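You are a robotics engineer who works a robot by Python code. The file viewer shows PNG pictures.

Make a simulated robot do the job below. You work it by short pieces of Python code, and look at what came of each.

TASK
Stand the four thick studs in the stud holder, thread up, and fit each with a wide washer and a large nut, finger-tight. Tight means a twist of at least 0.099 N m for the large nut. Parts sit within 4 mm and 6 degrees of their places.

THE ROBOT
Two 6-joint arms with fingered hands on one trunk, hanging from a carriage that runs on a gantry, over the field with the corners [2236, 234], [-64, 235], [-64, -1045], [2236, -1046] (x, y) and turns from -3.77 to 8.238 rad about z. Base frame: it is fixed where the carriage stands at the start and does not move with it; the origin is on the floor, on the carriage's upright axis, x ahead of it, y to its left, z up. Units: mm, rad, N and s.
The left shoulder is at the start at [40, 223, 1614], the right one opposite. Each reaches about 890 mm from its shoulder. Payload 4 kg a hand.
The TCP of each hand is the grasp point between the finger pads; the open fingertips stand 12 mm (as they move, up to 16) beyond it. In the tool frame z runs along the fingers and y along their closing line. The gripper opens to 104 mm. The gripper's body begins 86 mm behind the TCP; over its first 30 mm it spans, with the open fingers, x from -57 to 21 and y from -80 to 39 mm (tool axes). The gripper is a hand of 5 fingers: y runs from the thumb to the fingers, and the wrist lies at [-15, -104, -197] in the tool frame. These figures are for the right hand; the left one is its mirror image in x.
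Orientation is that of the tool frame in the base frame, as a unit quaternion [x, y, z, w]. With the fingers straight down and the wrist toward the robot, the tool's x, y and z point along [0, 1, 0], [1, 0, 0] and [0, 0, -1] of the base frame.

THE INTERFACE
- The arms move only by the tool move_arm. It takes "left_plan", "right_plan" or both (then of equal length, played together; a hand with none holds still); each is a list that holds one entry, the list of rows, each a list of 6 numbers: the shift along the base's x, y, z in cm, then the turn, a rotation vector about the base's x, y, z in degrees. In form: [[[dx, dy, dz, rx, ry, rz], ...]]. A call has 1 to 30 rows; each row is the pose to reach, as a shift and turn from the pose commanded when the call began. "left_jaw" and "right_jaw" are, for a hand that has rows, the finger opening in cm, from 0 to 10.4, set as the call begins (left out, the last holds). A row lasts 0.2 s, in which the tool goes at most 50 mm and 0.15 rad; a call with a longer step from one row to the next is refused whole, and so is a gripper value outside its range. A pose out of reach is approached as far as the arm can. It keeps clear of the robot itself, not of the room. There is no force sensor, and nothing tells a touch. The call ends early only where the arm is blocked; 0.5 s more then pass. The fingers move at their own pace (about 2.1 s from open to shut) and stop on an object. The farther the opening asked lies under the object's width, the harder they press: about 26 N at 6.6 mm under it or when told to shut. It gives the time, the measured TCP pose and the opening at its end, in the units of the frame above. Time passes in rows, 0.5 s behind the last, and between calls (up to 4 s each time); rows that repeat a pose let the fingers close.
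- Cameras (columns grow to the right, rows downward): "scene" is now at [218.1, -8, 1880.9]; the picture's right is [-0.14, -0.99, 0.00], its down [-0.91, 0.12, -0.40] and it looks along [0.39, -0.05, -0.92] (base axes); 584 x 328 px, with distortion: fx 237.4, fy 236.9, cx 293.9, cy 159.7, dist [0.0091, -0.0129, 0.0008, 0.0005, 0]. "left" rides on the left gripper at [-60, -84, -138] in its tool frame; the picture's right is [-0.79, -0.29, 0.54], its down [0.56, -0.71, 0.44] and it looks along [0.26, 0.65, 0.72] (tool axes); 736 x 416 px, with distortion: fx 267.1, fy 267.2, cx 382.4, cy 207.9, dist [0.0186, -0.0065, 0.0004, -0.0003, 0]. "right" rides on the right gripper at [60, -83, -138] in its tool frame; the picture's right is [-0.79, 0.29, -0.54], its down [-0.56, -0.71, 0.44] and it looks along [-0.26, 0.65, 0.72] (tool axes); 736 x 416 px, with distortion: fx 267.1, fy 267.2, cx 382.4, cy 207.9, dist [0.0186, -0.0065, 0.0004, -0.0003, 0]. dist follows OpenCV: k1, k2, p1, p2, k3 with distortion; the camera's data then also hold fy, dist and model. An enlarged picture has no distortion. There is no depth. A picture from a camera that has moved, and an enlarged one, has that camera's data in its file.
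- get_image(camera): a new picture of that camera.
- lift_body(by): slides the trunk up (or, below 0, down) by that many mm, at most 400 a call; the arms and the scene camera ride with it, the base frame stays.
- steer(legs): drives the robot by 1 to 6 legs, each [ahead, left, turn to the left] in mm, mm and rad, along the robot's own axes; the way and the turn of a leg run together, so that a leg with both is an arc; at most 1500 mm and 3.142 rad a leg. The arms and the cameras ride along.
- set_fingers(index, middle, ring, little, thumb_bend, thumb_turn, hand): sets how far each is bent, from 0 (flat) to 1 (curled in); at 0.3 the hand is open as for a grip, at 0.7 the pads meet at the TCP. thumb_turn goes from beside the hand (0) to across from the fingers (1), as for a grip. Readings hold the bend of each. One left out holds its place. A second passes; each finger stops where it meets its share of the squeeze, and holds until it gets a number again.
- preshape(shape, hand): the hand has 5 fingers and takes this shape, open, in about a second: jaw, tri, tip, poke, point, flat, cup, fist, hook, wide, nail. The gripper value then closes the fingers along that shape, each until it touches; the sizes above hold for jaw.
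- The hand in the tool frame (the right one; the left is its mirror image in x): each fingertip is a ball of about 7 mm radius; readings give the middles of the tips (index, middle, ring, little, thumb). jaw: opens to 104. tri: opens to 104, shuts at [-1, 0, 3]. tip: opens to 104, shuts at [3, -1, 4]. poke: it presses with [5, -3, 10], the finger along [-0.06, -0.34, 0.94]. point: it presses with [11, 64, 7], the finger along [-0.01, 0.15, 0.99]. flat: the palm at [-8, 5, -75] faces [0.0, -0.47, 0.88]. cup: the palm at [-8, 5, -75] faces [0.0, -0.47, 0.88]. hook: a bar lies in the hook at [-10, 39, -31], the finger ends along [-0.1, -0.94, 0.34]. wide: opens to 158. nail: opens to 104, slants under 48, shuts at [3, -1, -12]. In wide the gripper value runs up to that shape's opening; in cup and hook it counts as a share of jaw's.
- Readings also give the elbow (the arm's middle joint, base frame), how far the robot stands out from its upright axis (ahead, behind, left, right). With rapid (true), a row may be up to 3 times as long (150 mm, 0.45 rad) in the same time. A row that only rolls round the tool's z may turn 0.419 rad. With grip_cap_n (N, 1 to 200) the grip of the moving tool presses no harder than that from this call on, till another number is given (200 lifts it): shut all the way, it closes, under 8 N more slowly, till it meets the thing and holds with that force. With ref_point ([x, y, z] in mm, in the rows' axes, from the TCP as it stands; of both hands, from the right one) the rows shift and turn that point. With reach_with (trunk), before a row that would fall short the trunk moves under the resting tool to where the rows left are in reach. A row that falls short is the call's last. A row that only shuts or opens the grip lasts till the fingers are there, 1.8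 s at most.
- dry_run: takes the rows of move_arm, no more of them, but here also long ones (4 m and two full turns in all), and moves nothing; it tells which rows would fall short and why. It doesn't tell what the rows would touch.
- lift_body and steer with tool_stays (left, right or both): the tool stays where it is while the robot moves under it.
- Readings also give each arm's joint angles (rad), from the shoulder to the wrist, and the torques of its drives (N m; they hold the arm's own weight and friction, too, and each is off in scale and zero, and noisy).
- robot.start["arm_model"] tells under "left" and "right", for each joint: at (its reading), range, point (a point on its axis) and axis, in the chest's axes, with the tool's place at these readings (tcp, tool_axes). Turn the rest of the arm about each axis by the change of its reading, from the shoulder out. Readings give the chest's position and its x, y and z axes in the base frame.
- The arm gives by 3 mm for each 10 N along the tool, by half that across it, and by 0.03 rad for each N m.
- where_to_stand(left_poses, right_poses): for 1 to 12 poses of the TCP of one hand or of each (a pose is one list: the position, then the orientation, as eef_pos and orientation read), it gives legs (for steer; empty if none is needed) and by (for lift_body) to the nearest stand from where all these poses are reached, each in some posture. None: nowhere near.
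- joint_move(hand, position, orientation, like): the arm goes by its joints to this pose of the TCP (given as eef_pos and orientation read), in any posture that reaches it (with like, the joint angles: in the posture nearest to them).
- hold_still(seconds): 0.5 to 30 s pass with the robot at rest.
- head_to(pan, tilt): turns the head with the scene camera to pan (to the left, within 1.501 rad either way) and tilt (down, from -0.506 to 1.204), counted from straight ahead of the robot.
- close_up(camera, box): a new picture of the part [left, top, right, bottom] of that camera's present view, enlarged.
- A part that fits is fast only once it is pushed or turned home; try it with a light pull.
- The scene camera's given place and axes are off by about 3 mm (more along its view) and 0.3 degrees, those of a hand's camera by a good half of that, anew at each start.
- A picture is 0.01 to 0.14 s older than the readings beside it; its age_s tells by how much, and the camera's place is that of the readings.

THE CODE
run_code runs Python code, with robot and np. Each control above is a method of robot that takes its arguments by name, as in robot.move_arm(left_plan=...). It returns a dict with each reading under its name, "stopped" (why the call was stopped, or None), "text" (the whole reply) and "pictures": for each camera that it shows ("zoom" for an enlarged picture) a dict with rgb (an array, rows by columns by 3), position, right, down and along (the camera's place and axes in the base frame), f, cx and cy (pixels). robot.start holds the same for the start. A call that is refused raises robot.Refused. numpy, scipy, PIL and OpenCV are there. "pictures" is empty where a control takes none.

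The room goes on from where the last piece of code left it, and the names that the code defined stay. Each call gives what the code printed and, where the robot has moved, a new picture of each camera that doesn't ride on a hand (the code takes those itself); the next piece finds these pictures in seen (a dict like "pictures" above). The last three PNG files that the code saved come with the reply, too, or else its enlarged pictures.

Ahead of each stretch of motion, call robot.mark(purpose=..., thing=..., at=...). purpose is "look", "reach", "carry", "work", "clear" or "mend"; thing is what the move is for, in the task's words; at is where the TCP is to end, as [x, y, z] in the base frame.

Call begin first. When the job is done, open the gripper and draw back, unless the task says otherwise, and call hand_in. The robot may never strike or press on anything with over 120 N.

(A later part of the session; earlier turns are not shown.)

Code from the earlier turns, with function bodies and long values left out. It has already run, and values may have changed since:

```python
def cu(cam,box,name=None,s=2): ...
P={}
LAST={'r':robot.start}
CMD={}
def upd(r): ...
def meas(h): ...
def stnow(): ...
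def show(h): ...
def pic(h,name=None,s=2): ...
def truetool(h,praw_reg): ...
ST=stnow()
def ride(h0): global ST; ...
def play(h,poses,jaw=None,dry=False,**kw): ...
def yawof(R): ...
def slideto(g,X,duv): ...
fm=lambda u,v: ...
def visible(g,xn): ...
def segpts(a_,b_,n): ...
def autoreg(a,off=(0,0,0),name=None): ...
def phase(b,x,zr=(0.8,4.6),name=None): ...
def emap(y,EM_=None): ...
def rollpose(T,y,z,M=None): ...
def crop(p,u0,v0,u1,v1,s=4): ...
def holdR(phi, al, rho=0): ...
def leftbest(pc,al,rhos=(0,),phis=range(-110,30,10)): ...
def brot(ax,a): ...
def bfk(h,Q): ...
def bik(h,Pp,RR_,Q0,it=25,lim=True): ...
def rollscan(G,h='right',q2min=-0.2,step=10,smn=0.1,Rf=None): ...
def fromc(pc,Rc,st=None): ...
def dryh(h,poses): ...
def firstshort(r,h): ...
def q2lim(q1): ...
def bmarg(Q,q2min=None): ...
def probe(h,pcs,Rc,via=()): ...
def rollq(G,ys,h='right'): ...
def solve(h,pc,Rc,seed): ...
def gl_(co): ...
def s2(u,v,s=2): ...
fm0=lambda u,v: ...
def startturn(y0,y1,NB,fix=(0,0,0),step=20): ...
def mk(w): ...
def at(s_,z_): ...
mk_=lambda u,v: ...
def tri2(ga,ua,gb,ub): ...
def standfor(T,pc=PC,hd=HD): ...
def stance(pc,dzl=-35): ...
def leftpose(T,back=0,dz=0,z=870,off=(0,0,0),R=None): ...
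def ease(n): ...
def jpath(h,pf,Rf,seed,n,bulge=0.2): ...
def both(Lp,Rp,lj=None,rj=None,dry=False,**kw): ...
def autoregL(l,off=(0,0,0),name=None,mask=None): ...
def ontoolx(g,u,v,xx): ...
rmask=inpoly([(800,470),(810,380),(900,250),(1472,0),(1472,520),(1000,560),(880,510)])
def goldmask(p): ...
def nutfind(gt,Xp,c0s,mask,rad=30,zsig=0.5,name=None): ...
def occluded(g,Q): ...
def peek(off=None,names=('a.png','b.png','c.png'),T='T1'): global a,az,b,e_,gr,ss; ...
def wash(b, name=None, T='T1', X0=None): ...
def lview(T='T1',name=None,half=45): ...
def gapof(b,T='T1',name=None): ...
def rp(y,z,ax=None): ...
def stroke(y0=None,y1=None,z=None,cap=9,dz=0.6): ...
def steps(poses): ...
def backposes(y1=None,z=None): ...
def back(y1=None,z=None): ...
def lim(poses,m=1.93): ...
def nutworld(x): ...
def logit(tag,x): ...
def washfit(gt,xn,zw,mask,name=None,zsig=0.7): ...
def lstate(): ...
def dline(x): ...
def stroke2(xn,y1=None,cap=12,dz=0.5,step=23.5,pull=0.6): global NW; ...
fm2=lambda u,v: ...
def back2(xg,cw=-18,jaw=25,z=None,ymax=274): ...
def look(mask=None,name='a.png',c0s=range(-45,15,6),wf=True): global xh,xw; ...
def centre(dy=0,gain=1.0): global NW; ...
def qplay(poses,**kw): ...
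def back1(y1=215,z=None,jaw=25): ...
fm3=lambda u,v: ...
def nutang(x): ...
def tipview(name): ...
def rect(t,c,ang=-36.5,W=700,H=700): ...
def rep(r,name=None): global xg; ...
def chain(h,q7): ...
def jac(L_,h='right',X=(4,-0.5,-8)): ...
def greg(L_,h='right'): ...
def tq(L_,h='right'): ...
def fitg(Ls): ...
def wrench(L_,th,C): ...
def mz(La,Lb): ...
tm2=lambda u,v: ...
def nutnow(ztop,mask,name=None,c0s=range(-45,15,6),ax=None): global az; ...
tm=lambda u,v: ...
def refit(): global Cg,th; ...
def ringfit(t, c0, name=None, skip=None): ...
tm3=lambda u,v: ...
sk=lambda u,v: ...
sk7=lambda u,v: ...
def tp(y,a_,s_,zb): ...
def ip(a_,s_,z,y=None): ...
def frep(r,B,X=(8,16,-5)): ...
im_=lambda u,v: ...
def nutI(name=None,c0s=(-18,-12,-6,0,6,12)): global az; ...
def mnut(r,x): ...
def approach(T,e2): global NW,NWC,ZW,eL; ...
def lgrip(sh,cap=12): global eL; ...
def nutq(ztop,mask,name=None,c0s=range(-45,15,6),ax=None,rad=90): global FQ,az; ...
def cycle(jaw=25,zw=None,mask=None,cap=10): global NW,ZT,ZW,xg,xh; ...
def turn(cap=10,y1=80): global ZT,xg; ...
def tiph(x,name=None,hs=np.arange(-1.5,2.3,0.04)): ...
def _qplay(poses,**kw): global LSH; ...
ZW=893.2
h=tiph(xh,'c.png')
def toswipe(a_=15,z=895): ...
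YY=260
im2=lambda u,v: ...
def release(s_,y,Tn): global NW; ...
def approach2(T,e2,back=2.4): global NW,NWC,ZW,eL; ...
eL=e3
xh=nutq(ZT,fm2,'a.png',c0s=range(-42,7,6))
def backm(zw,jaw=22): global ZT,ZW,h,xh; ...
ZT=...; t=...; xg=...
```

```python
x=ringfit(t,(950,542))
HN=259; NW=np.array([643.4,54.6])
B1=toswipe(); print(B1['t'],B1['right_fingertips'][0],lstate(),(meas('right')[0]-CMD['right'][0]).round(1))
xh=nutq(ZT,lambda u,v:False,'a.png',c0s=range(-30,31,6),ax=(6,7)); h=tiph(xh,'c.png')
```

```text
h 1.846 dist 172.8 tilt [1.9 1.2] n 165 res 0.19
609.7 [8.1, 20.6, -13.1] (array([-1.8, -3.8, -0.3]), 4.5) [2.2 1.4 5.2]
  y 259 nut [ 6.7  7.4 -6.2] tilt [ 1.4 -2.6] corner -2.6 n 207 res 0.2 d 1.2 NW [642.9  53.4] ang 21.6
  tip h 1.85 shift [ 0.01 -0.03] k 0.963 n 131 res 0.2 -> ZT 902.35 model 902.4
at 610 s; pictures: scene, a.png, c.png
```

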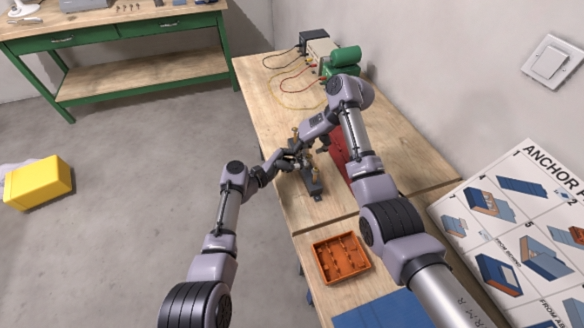

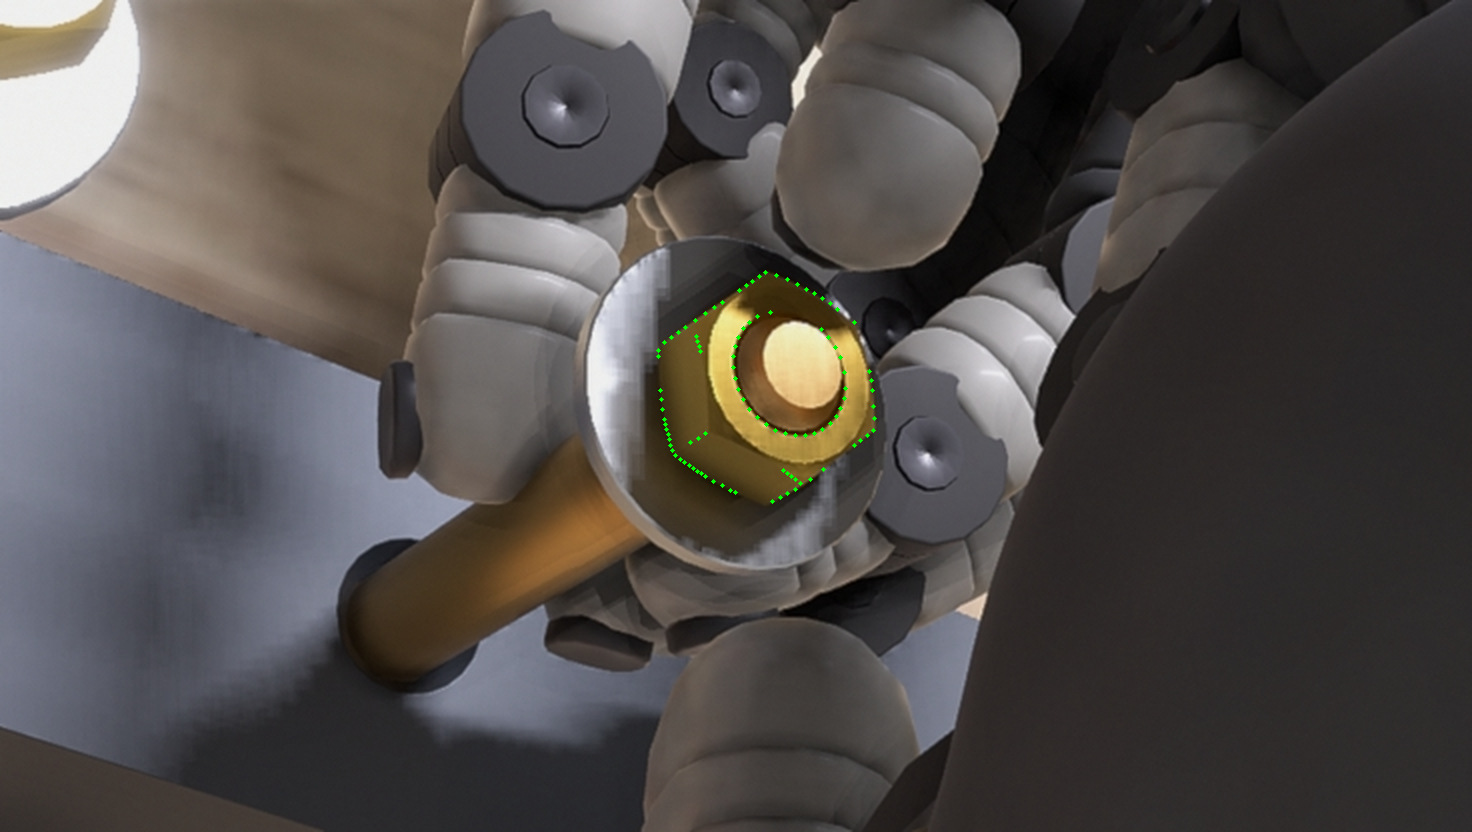

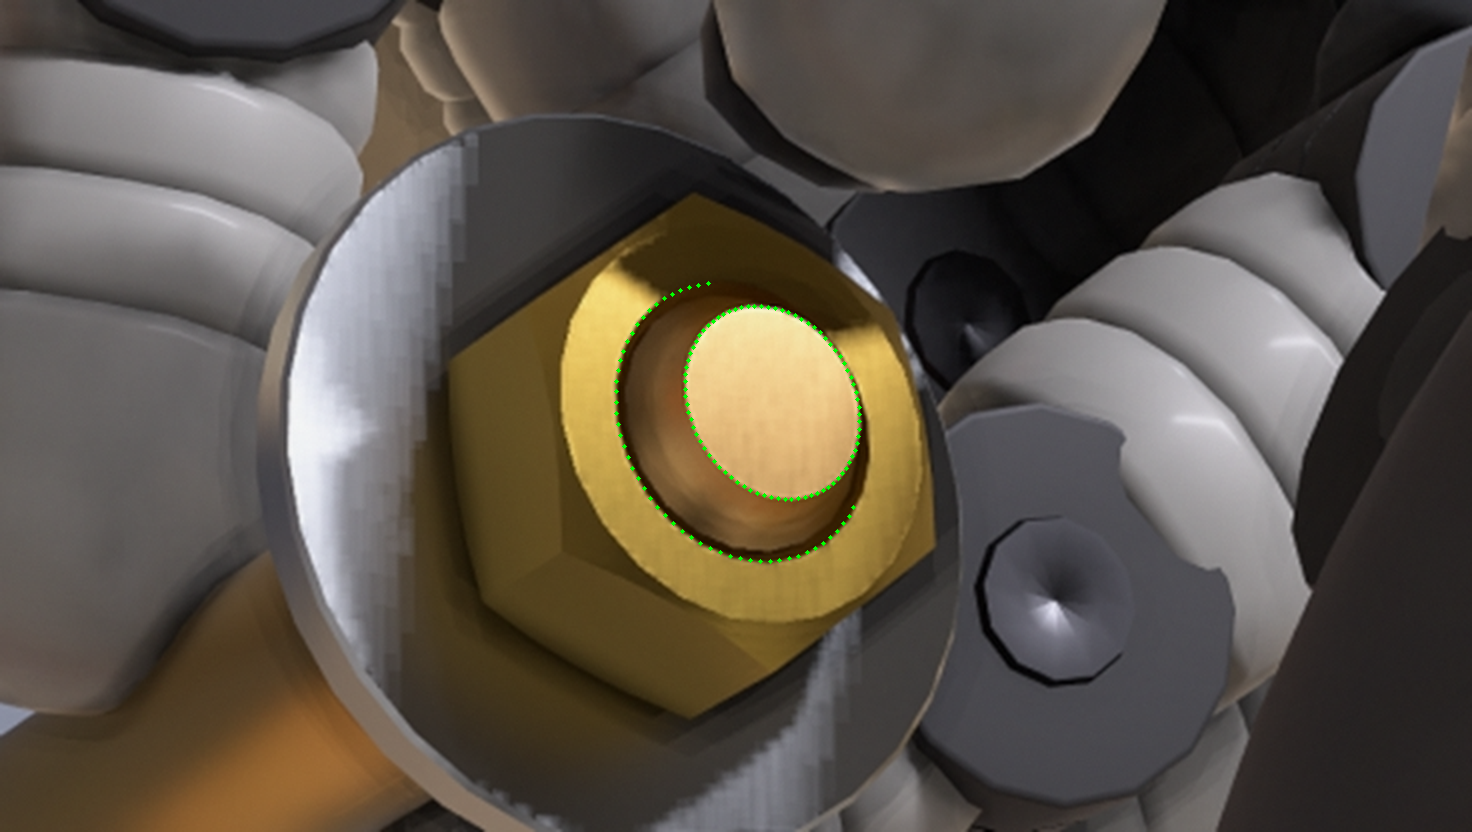

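```python
def swipe(dz=0):
    ps=[ip(12,0,893.3+dz,YY),ip(10,0,892+dz,YY),ip(6,0,891.5+dz,YY),ip(0,0,891+dz,YY),ip(-6,0,890.7+dz,YY),ip(-12,0,890.5+dz,YY),ip(-16.5,0.3,890.2+dz,YY),ip(-19,0.8,890+dz,YY),
        ip(-19.5,2.3,890+dz,YY),ip(-20,4.2,890+dz,YY),ip(-20.3,6,890+dz,YY),ip(-20.5,7.5,890+dz,YY)]
    return qplay(ps)
NW=nutworld(xh); HN=240+nutang(xh); YY=258.5; DZ=-1.2
r=swipe(DZ); F=frep(r,B1)
xs=nutq(ZT-6.4+DZ,im2,'a.png',c0s=range(-30,31,6),ax=(11,20)); print(mnut(r,xs))
```

```text
612.6 press 28.1 drag 9.0 down 10.1 | give n,t,z 18.6 -1.8 6.8 index [8.7, 28.3, -10.5] 0.62 (array([-1.4, -7.6, -0.2]), 5.5)
  y 258 nut [12.1 20.  -8.9] tilt [-0.3 -1.8] corner 0.7 n 150 res 0.16 d 3.1 NW [642.2  74.5] ang 17.8
[ -9.82 -26.8   10.99   0.44  -0.03   0.23]
at 613 s; pictures: scene, a.png
```

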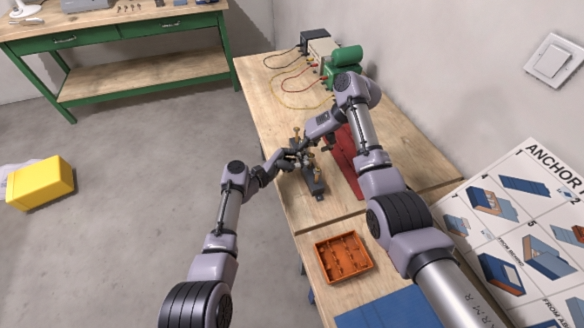

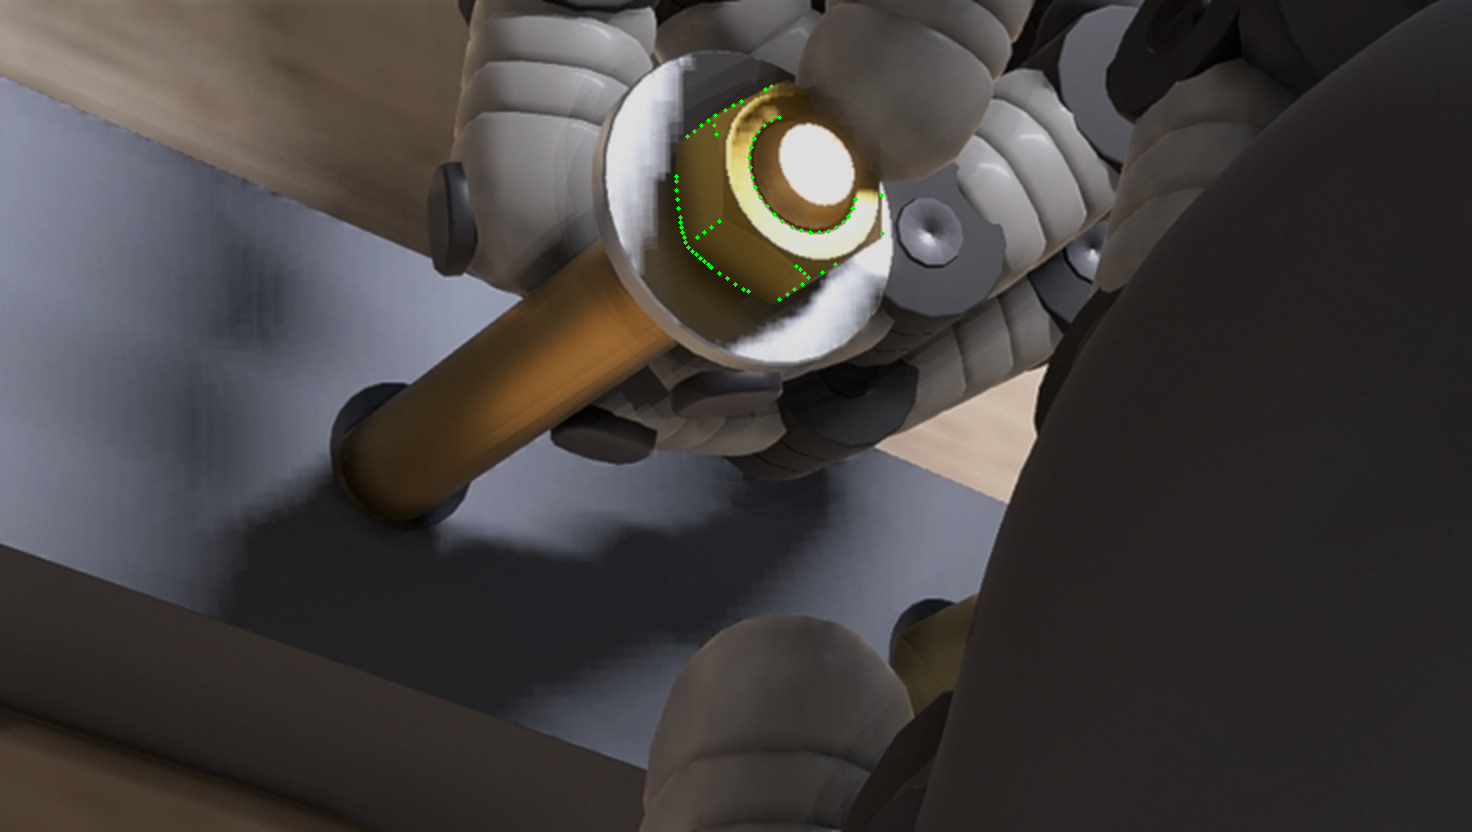

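```python
r=qplay([ip(-20.2,8.2,890+DZ,YY-6),ip(-19.8,9,890+DZ,YY-12)]); F=frep(r,B1)
xs=nutq(ZT-6.4+DZ,im2,'a.png',c0s=range(-36,20,6),ax=(13,19)); print(mnut(r,xs)); h=tiph(xs,'c.png')
```

```text
616.2 press 26.1 drag 2.0 down 6.6 | give n,t,z 17.2 0.0 5.7 index [8.3, 28.1, -10.2] 0.63 (array([-0.9, -6.9, -0.3]), 5.2)
  y 246 nut [14.8 21.4 -6.3] tilt [0.2 2.9] corner 1.6 n 174 res 0.38 d 5.4 NW [642.5  71. ] ang 4.9
[ -7.32 -24.5    6.74   0.33  -0.11   0.28]
  tip h 1.78 shift [-0.27  0.11] k 0.989 n 84 res 0.39 -> ZT 902.42 model 902.4
at 616 s; pictures: scene, a.png, c.png
```

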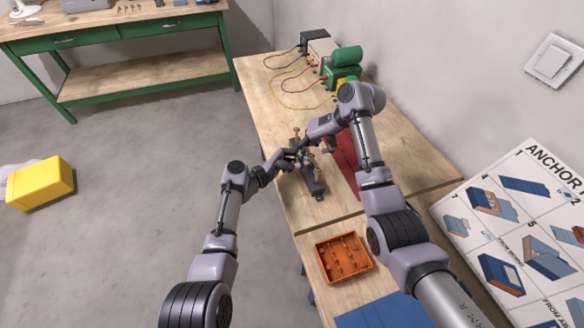

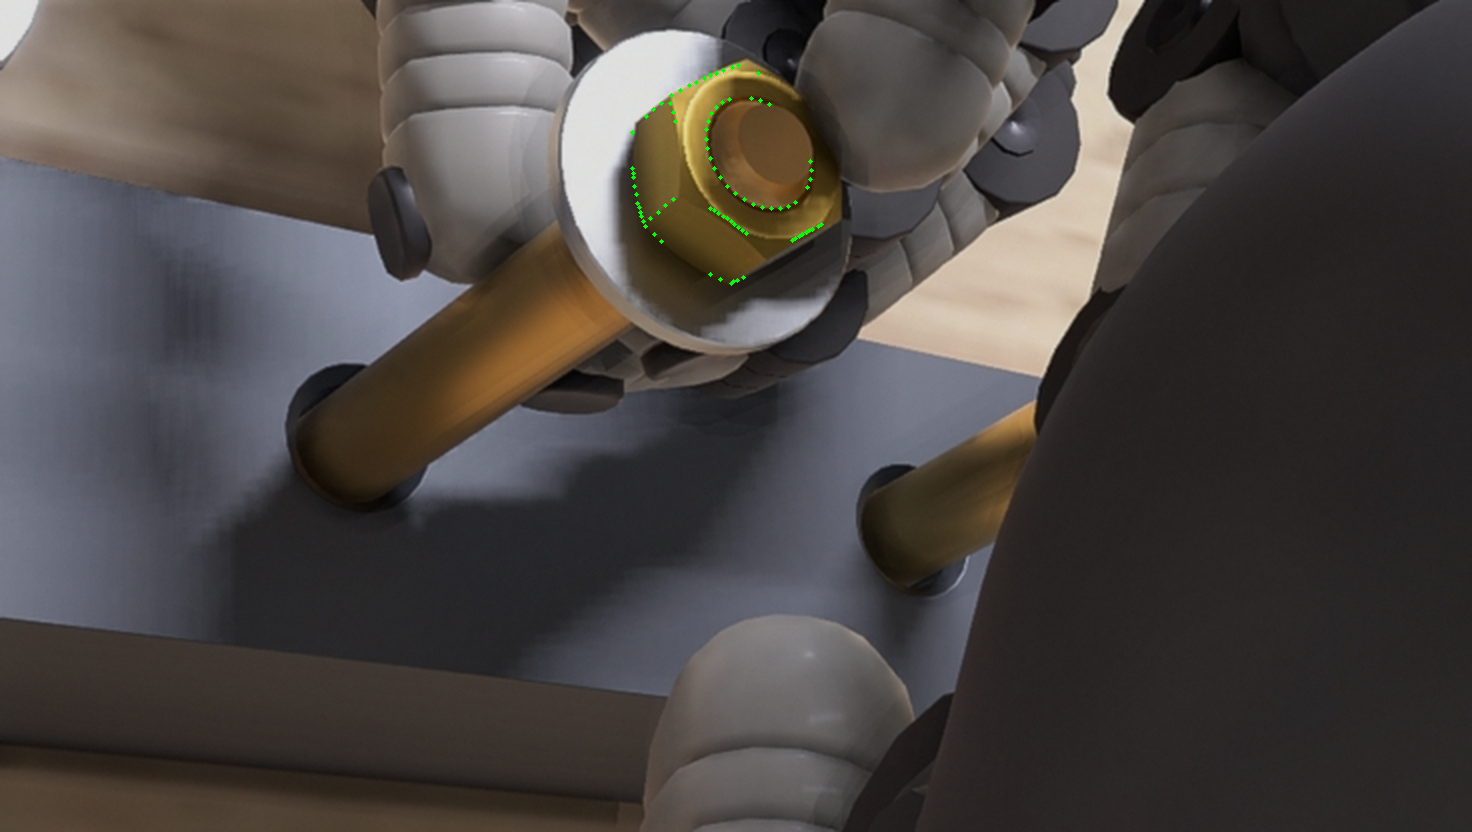

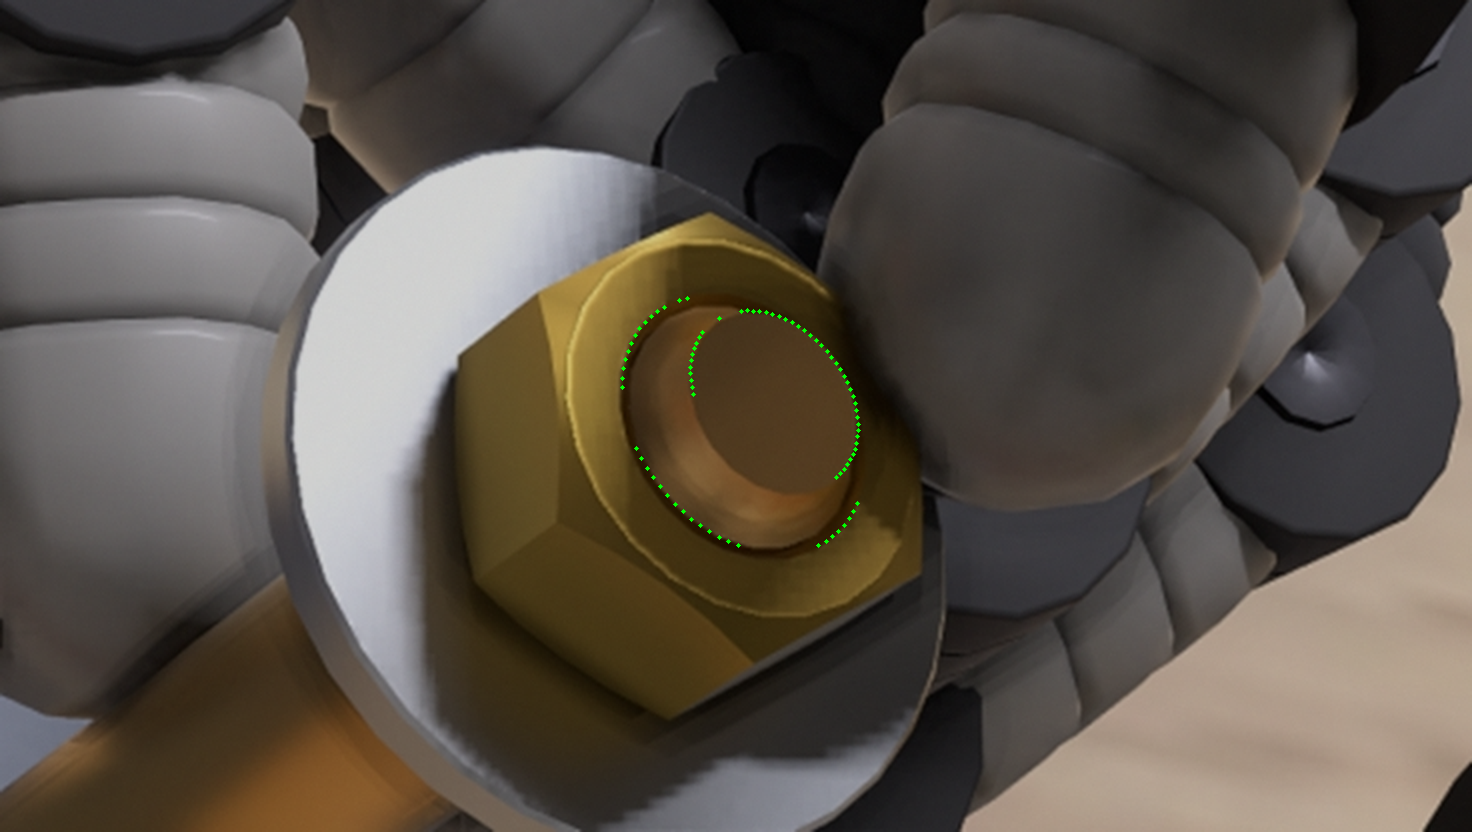

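```python
r=release(9,YY-12,'T4'); print(r['t'],r['left_gripper_width'])
t=cu('left',[418,235,470,265],'a.png')
```

```text
t=618.9 left p=[631.3  17.8 875.5] w=35.3 q=[ 0.88 -0.28  0.66  1.24 -0.95 -0.01] err=[ 0.83 -0.49 -0.34] rot=[-0.18 -0.09 -0.37]
t=618.9 right p=[638.2  54.  928.2] w=28.7 q=[ 1.01  0.04  1.14  0.66 -1.84 -0.96] err=[0.66 2.22 2.54] rot=[-0.2   0.16 -0.15]
618.9 35.3
at 619 s; pictures: scene, a.png
```

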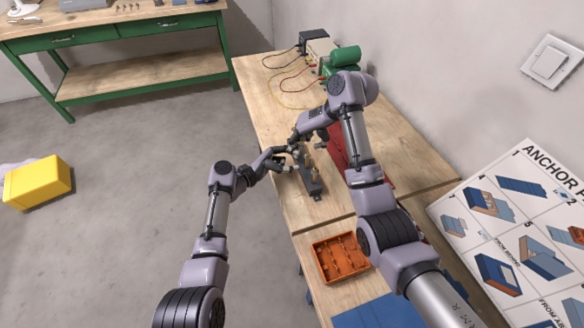

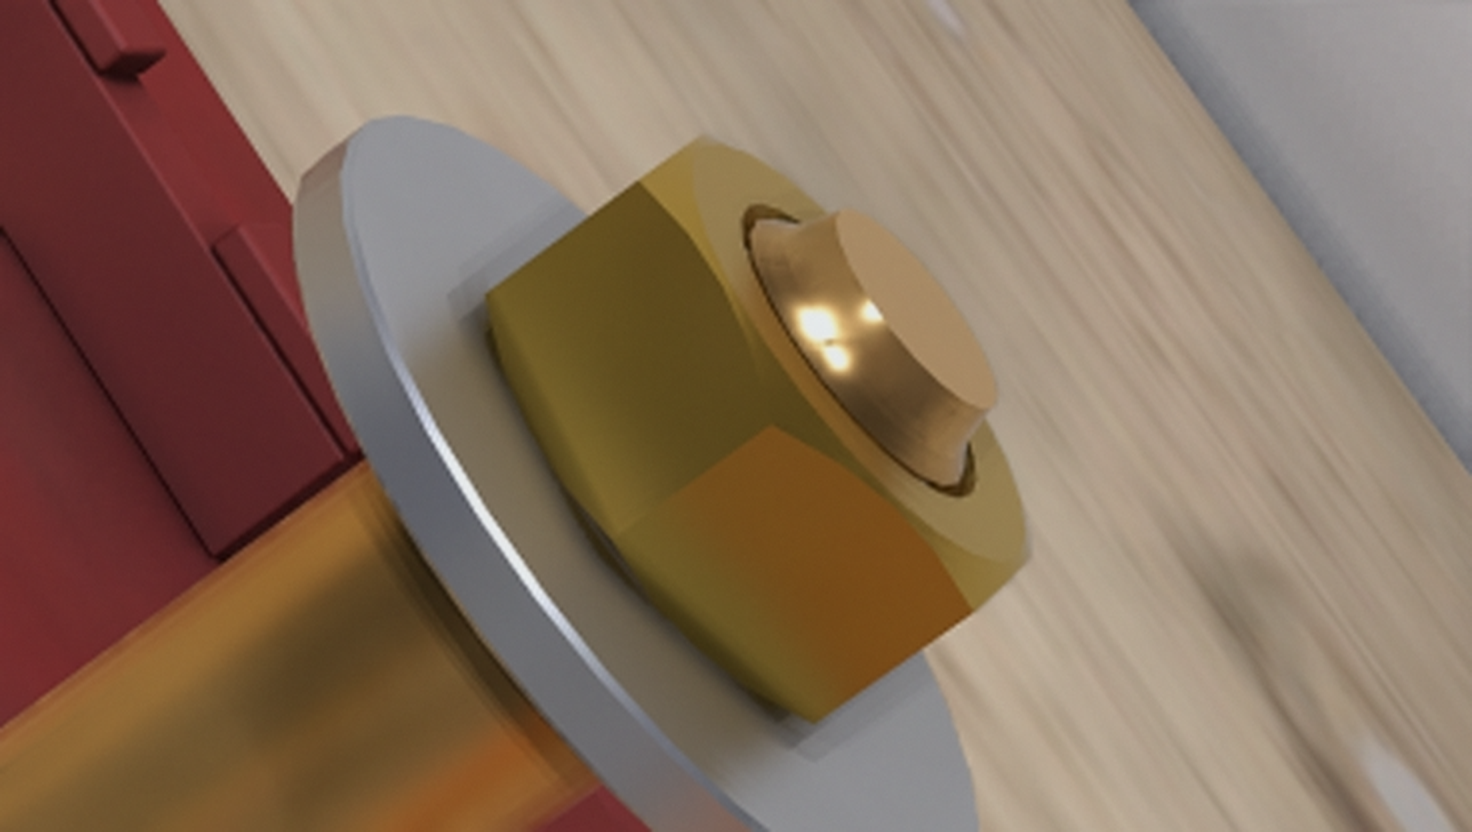

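```python
x=ringfit2(t,(917,308),198)
print({k:v for k,v in LAST['r'].items() if 'elbow' in k})
if x[5]>1.9:
    robot.mark(purpose='reach',thing='large nut and its thick stud',at=(CMD['right'][0]+[60,0,0]).round().tolist())
    h0=stnow(); r=upd(robot.steer(legs=[[-60.1,-3.4,0]])); ride(h0); print(r['t'],r['stopped'],ST); show('left'); show('right')
    TT='T4'; ZT=909.5
    e2,gr=autoregL(pic('left','b.png'),eL,None,rmask)
    xh=nutq(ZT,lambda u,v:False,'a.png',c0s=range(-48,12,6)); print(P[TT])
```

```text
h 1.916 dist 199.1 tilt [-0.2 -0.4] n 157 res 0.18
{'left_elbow': [966.2, -278.3, 986.9], 'right_elbow': [957.5, 83.0, 1015.2]}
620.4 None (1348.2, -175.1, 1171.9, np.float64(176.72673375890233))
t=620.4 left p=[689.6  17.7 876.5] w=35.3 q=[ 0.88 -0.28  0.66  1.24 -0.95 -0.01] err=[0.81 0.24 0.86] rot=[-0.18 -0.09 -0.36]
t=620.4 right p=[697.   52.9 929.1] w=28.7 q=[ 1.    0.04  1.15  0.66 -1.84 -0.96] err=[1.14 1.96 3.64] rot=[-0.07  0.25 -0.15]
L true-cmd [2.45 1.74 0.41] rot [-0.3  -0.05 -0.09] n 145 res 0.19
  y 246 nut [ 2.9  1.  18. ] tilt [-0.2 -0. ] corner 0.6 n 234 res 0.18 d -0.8 NW [699.2  50.9] ang 5.9
[702.95  52.83 904.2 ]
at 620 s; pictures: scene, b.png, a.png
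```

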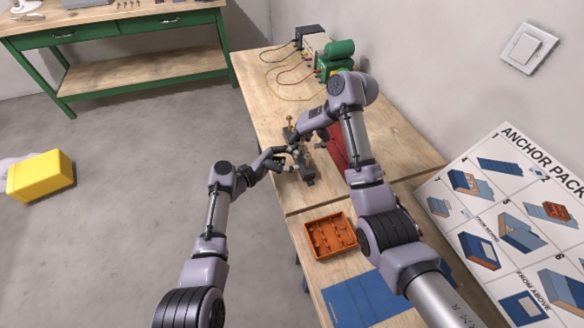

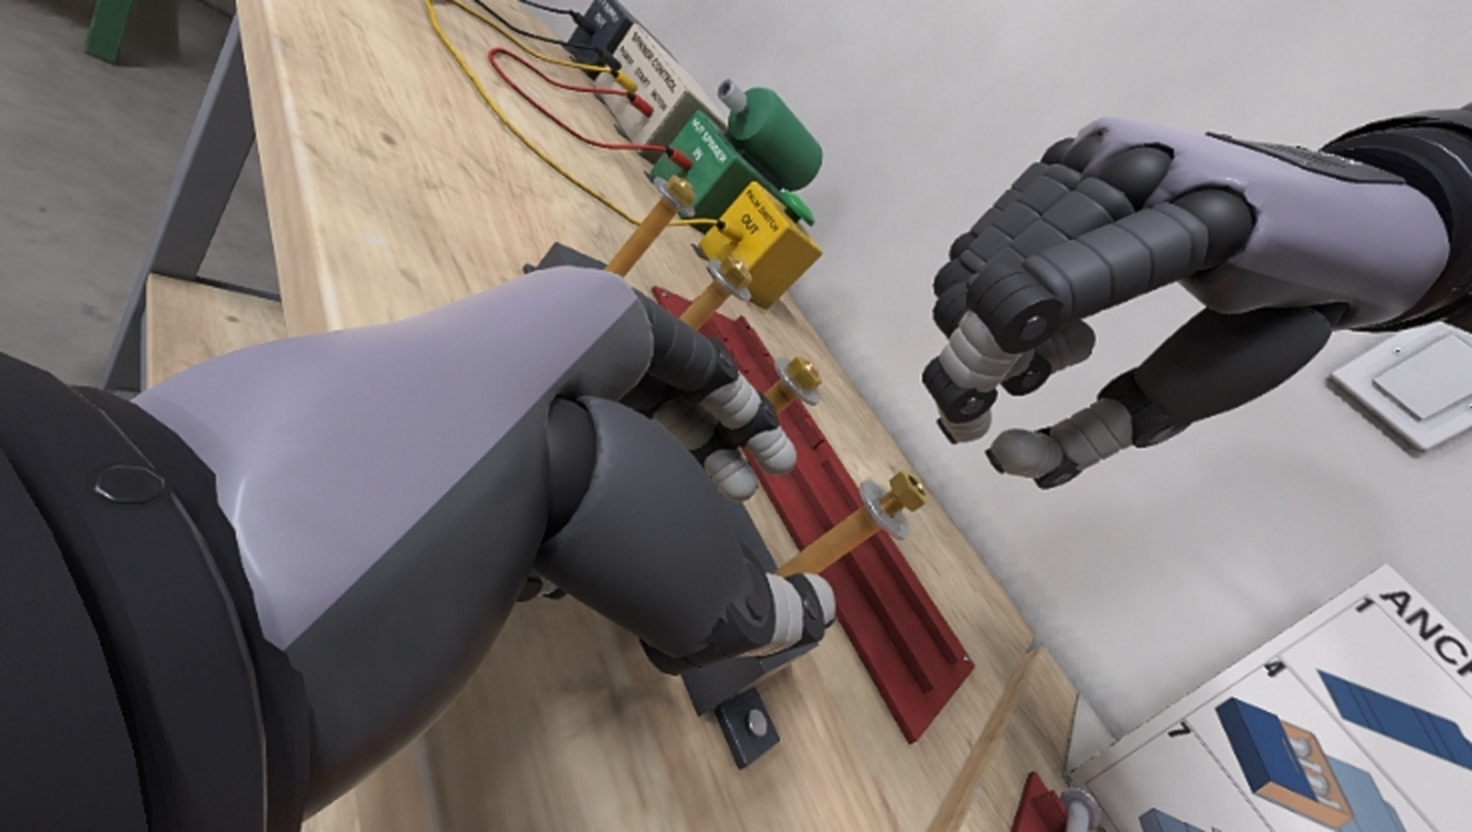

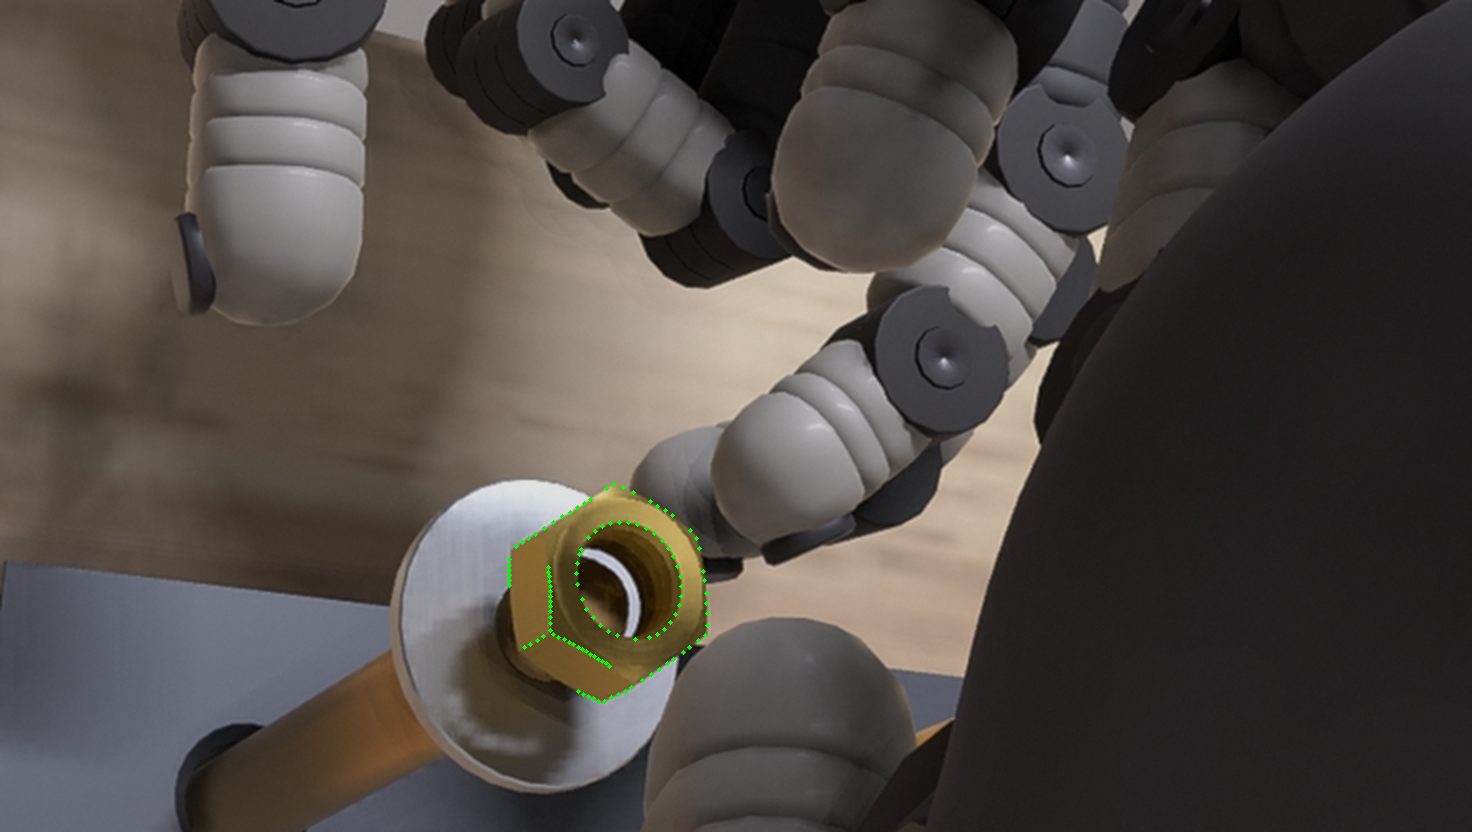

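```python
r=approach2(TT,e2)
e3,gr=autoregL(pic('left','b.png'),eL,None,rmask); pt,Rt=truetool('left',gr); sh=Rt.T@(np.r_[P[TT][:2],869]-pt); print('shank',sh.round(1),r['left_fingertips'])
xh=nutq(ZT,fm2,'a.png',c0s=range(-42,7,6))
```

```text
t=621.9 left p=[700.9  49.1 871.5] w=26.8 q=[ 0.91 -0.33  0.58  1.25 -0.89 -0.06] err=[1.45 1.01 1.23] rot=[-0.18 -0.09 -0.36]
t=621.9 right p=[698.4  53.2 899. ] w=23.7 q=[ 0.86  0.01  1.31  0.5  -1.71 -0.71] err=[2.95 1.91 4.17] rot=[-0.24  0.34 -0.01]
L true-cmd [2.29 1.86 0.46] rot [-0.27 -0.09 -0.07] n 153 res 0.16
shank [ 1.2 -0.3  3.3] [[-6.9, 20.0, 3.7], [9.6, 19.8, 4.7], [26.4, -6.6, -55.1], [42.0, -9.8, -61.7], [0.1, -21.3, 3.4]]
  y 228 nut [  2.6  -0.3 -12.8] tilt [0.3 0.2] corner -17.9 n 234 res 0.18 d -0.8 NW [698.4  51.7] ang 5.8
at 622 s; pictures: scene, b.png, a.png
```

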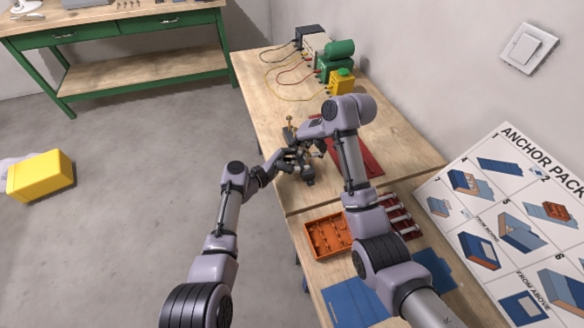

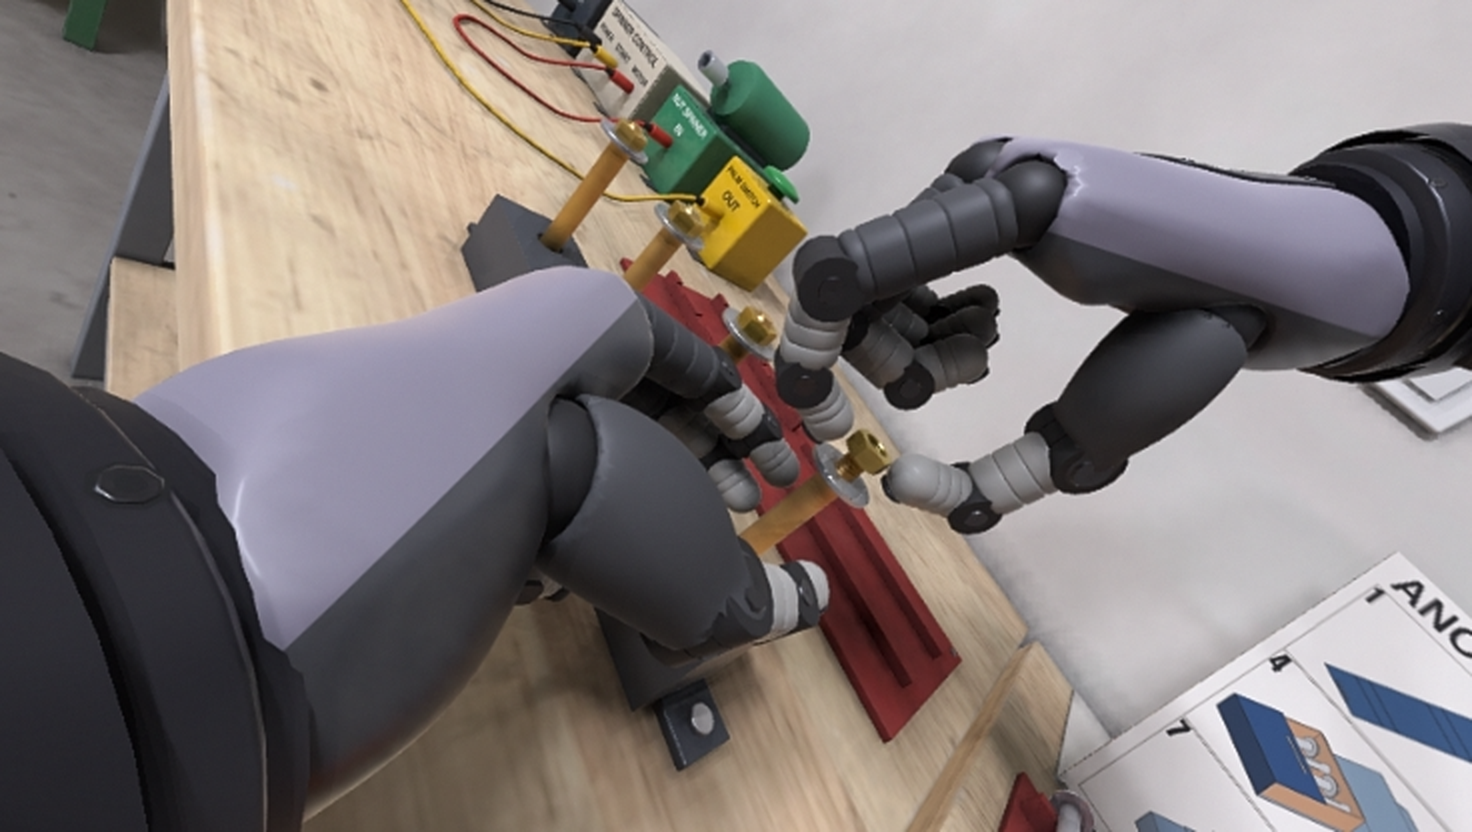

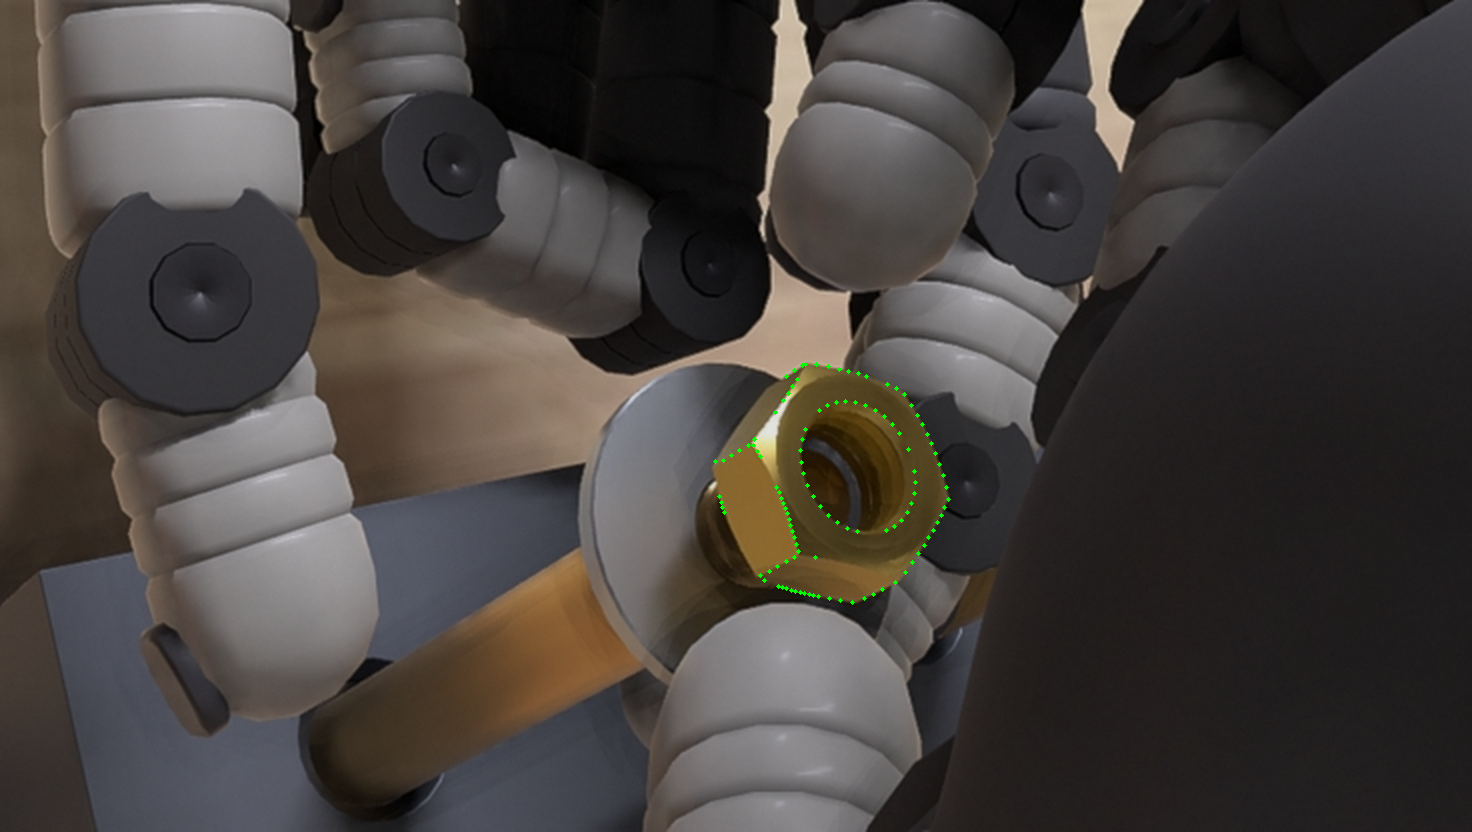

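```python
pL,RL_=CMD['left']; p1=pL+RL_@[0,0.2,0.6]; eL=e3
robot.mark(purpose='reach',thing='thick stud, to hold it against turning',at=p1.round().tolist())
r=play('left',[(p1,RL_)]*7,jaw=0,grip_cap_n=13); print(r['left_fingertips'])
xh=nutq(ZT,fm2,'a.png',c0s=range(-42,7,6))
robot.mark(purpose='work',thing='large nut, run down the thick stud',at=[702,52,895])
if FQ[1]<0.3 and abs(dline(xh)-0.8)<1.3 and abs(xh[1]+0.6)<2.5: print(turn())
```

```text
t=624.8 left p=[700.9  49.5 871.4] w=4.7 q=[ 0.91 -0.33  0.58  1.25 -0.89 -0.06] err=[1.46 0.79 1.23] rot=[-0.05  0.   -0.37]
[[-6.0, 8.9, 3.5], [10.7, 10.0, 3.9], [27.4, -5.2, -64.0], [42.2, -8.0, -70.8], [0.2, -10.1, 2.7]]
  y 228 nut [  5.   -0.2 -12.6] tilt [1.4 0.5] corner -19.2 n 249 res 0.17 d 1.6 NW [700.2  50.1] ang 7.1
  y 80 nut [  5.2  -0.5 -12.1] tilt [-1.3 -1.6] corner -21.8 n 103 res 0.18 d 1.8 NW [699.8  50.4] ang 41.8
stroke 1 t 627.7 w 8.2 left (array([1.8, 0.6, 1.2]), 4.8) ZT 909.0
True
at 628 s; pictures: scene, a.png, b.png
```

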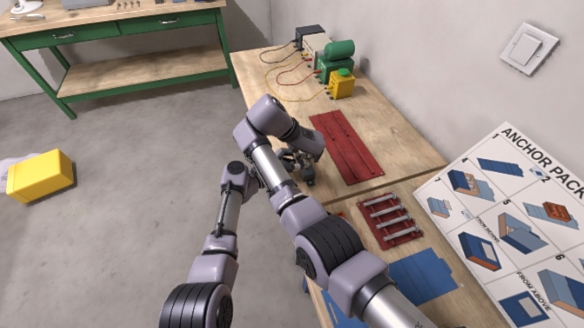

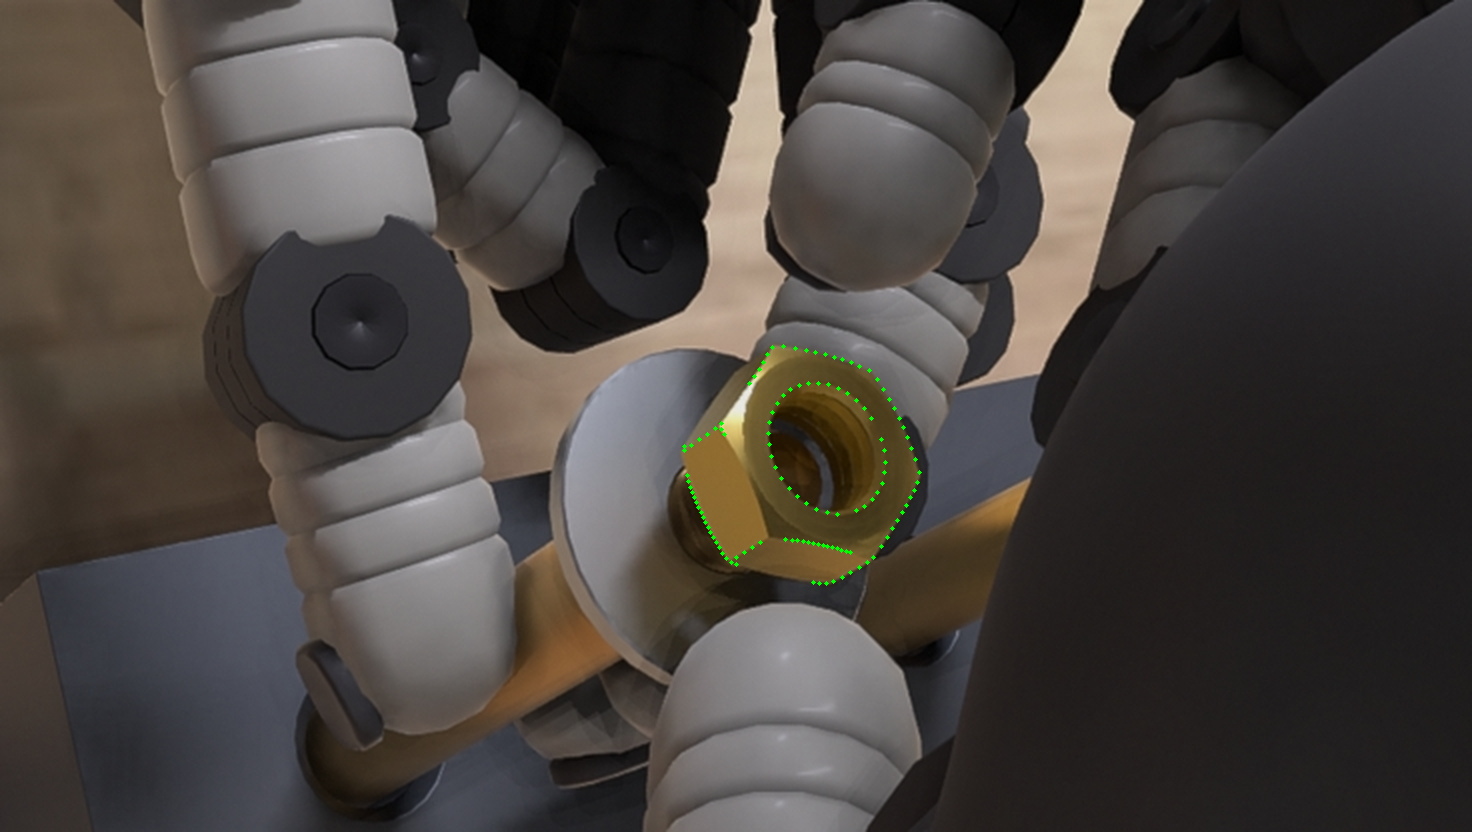

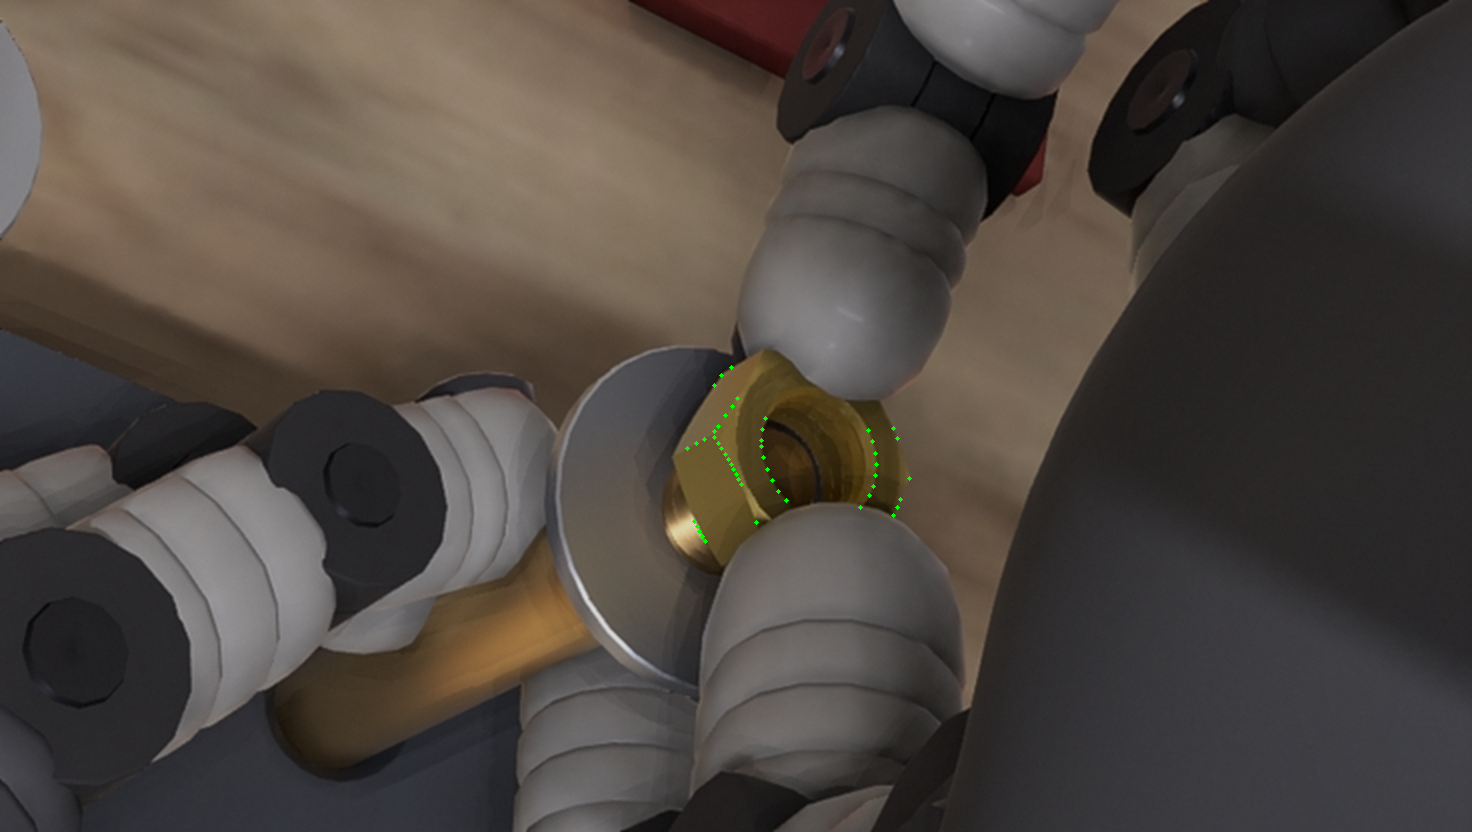

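```python
print((meas('right')[0]-CMD['right'][0]).round(1))
for zw in (895.0,894.5,894.0,893.6):
    if not cycle(jaw=24,zw=zw): print('STOP'); break
    print((meas('right')[0]-CMD['right'][0]).round(1))
```

```text
[3.9 2.9 3.4]
  y 264 nut [  5.    0.4 -13.3] tilt [-0.2  1.1] corner -19.4 n 240 res 0.17 d 1.4 NW [701.2  49.5] ang 43.2
  y 80 nut [  4.9  -0.6 -13. ] tilt [-0.9 -1.5] corner -22.8 n 102 res 0.19 d 1.6 NW [700.5  49.9] ang 42.8
stroke 2 t 634.2 w 7.6 left (array([1.7, 0.8, 1.2]), 3.9) ZT 908.37
[2.9 3.5 3.5]
  y 265 nut [  4.4  -0.1 -13.2] tilt [-0.2  1.3] corner -19.1 n 246 res 0.19 d 0.9 NW [701.4  49.1] ang 43.9
  y 80 nut [  5.   -0.4 -12.2] tilt [-1.4 -2.1] corner -22.4 n 100 res 0.17 d 1.5 NW [700.7  49.1] ang 42.4
stroke 3 t 641.1 w 8.2 left (array([1.8, 1.2, 0.4]), 4.3) ZT 907.74
[3.6 3.5 3.2]
  y 264 nut [  4.3   0.4 -12.4] tilt [0.8 2.1] corner -16.8 n 233 res 0.17 d 0.7 NW [701.5  48.2] ang 41.2
  y 80 nut [  4.7   0.3 -12.4] tilt [-1.8 -2.3] corner -19.8 n 89 res 0.2 d 1.1 NW [701.   48.3] ang 39.8
stroke 4 t 648.2 w 7.8 left (array([2.6, 3.3, 0.8]), 4.2) ZT 907.11
[1.8 3.8 3. ]
  y 262 nut [  3.3   0.5 -12.2] tilt [-0.7  2.3] corner -17.2 n 229 res 0.19 d -0.3 NW [700.6  47.7] ang 39.0
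  y 80 nut [  3.8  -0.  -12.9] tilt [-1.7 -2. ] corner -23.4 n 89 res 0.2 d 0.3 NW [700.   47.3] ang 43.4
stroke 5 t 654.9 w 7.7 left (array([2.5, 3.4, 0.8]), 4.5) ZT 906.5
[1.6 3.3 3.6]
at 655 s; pictures: scene, a.png, b.png
```

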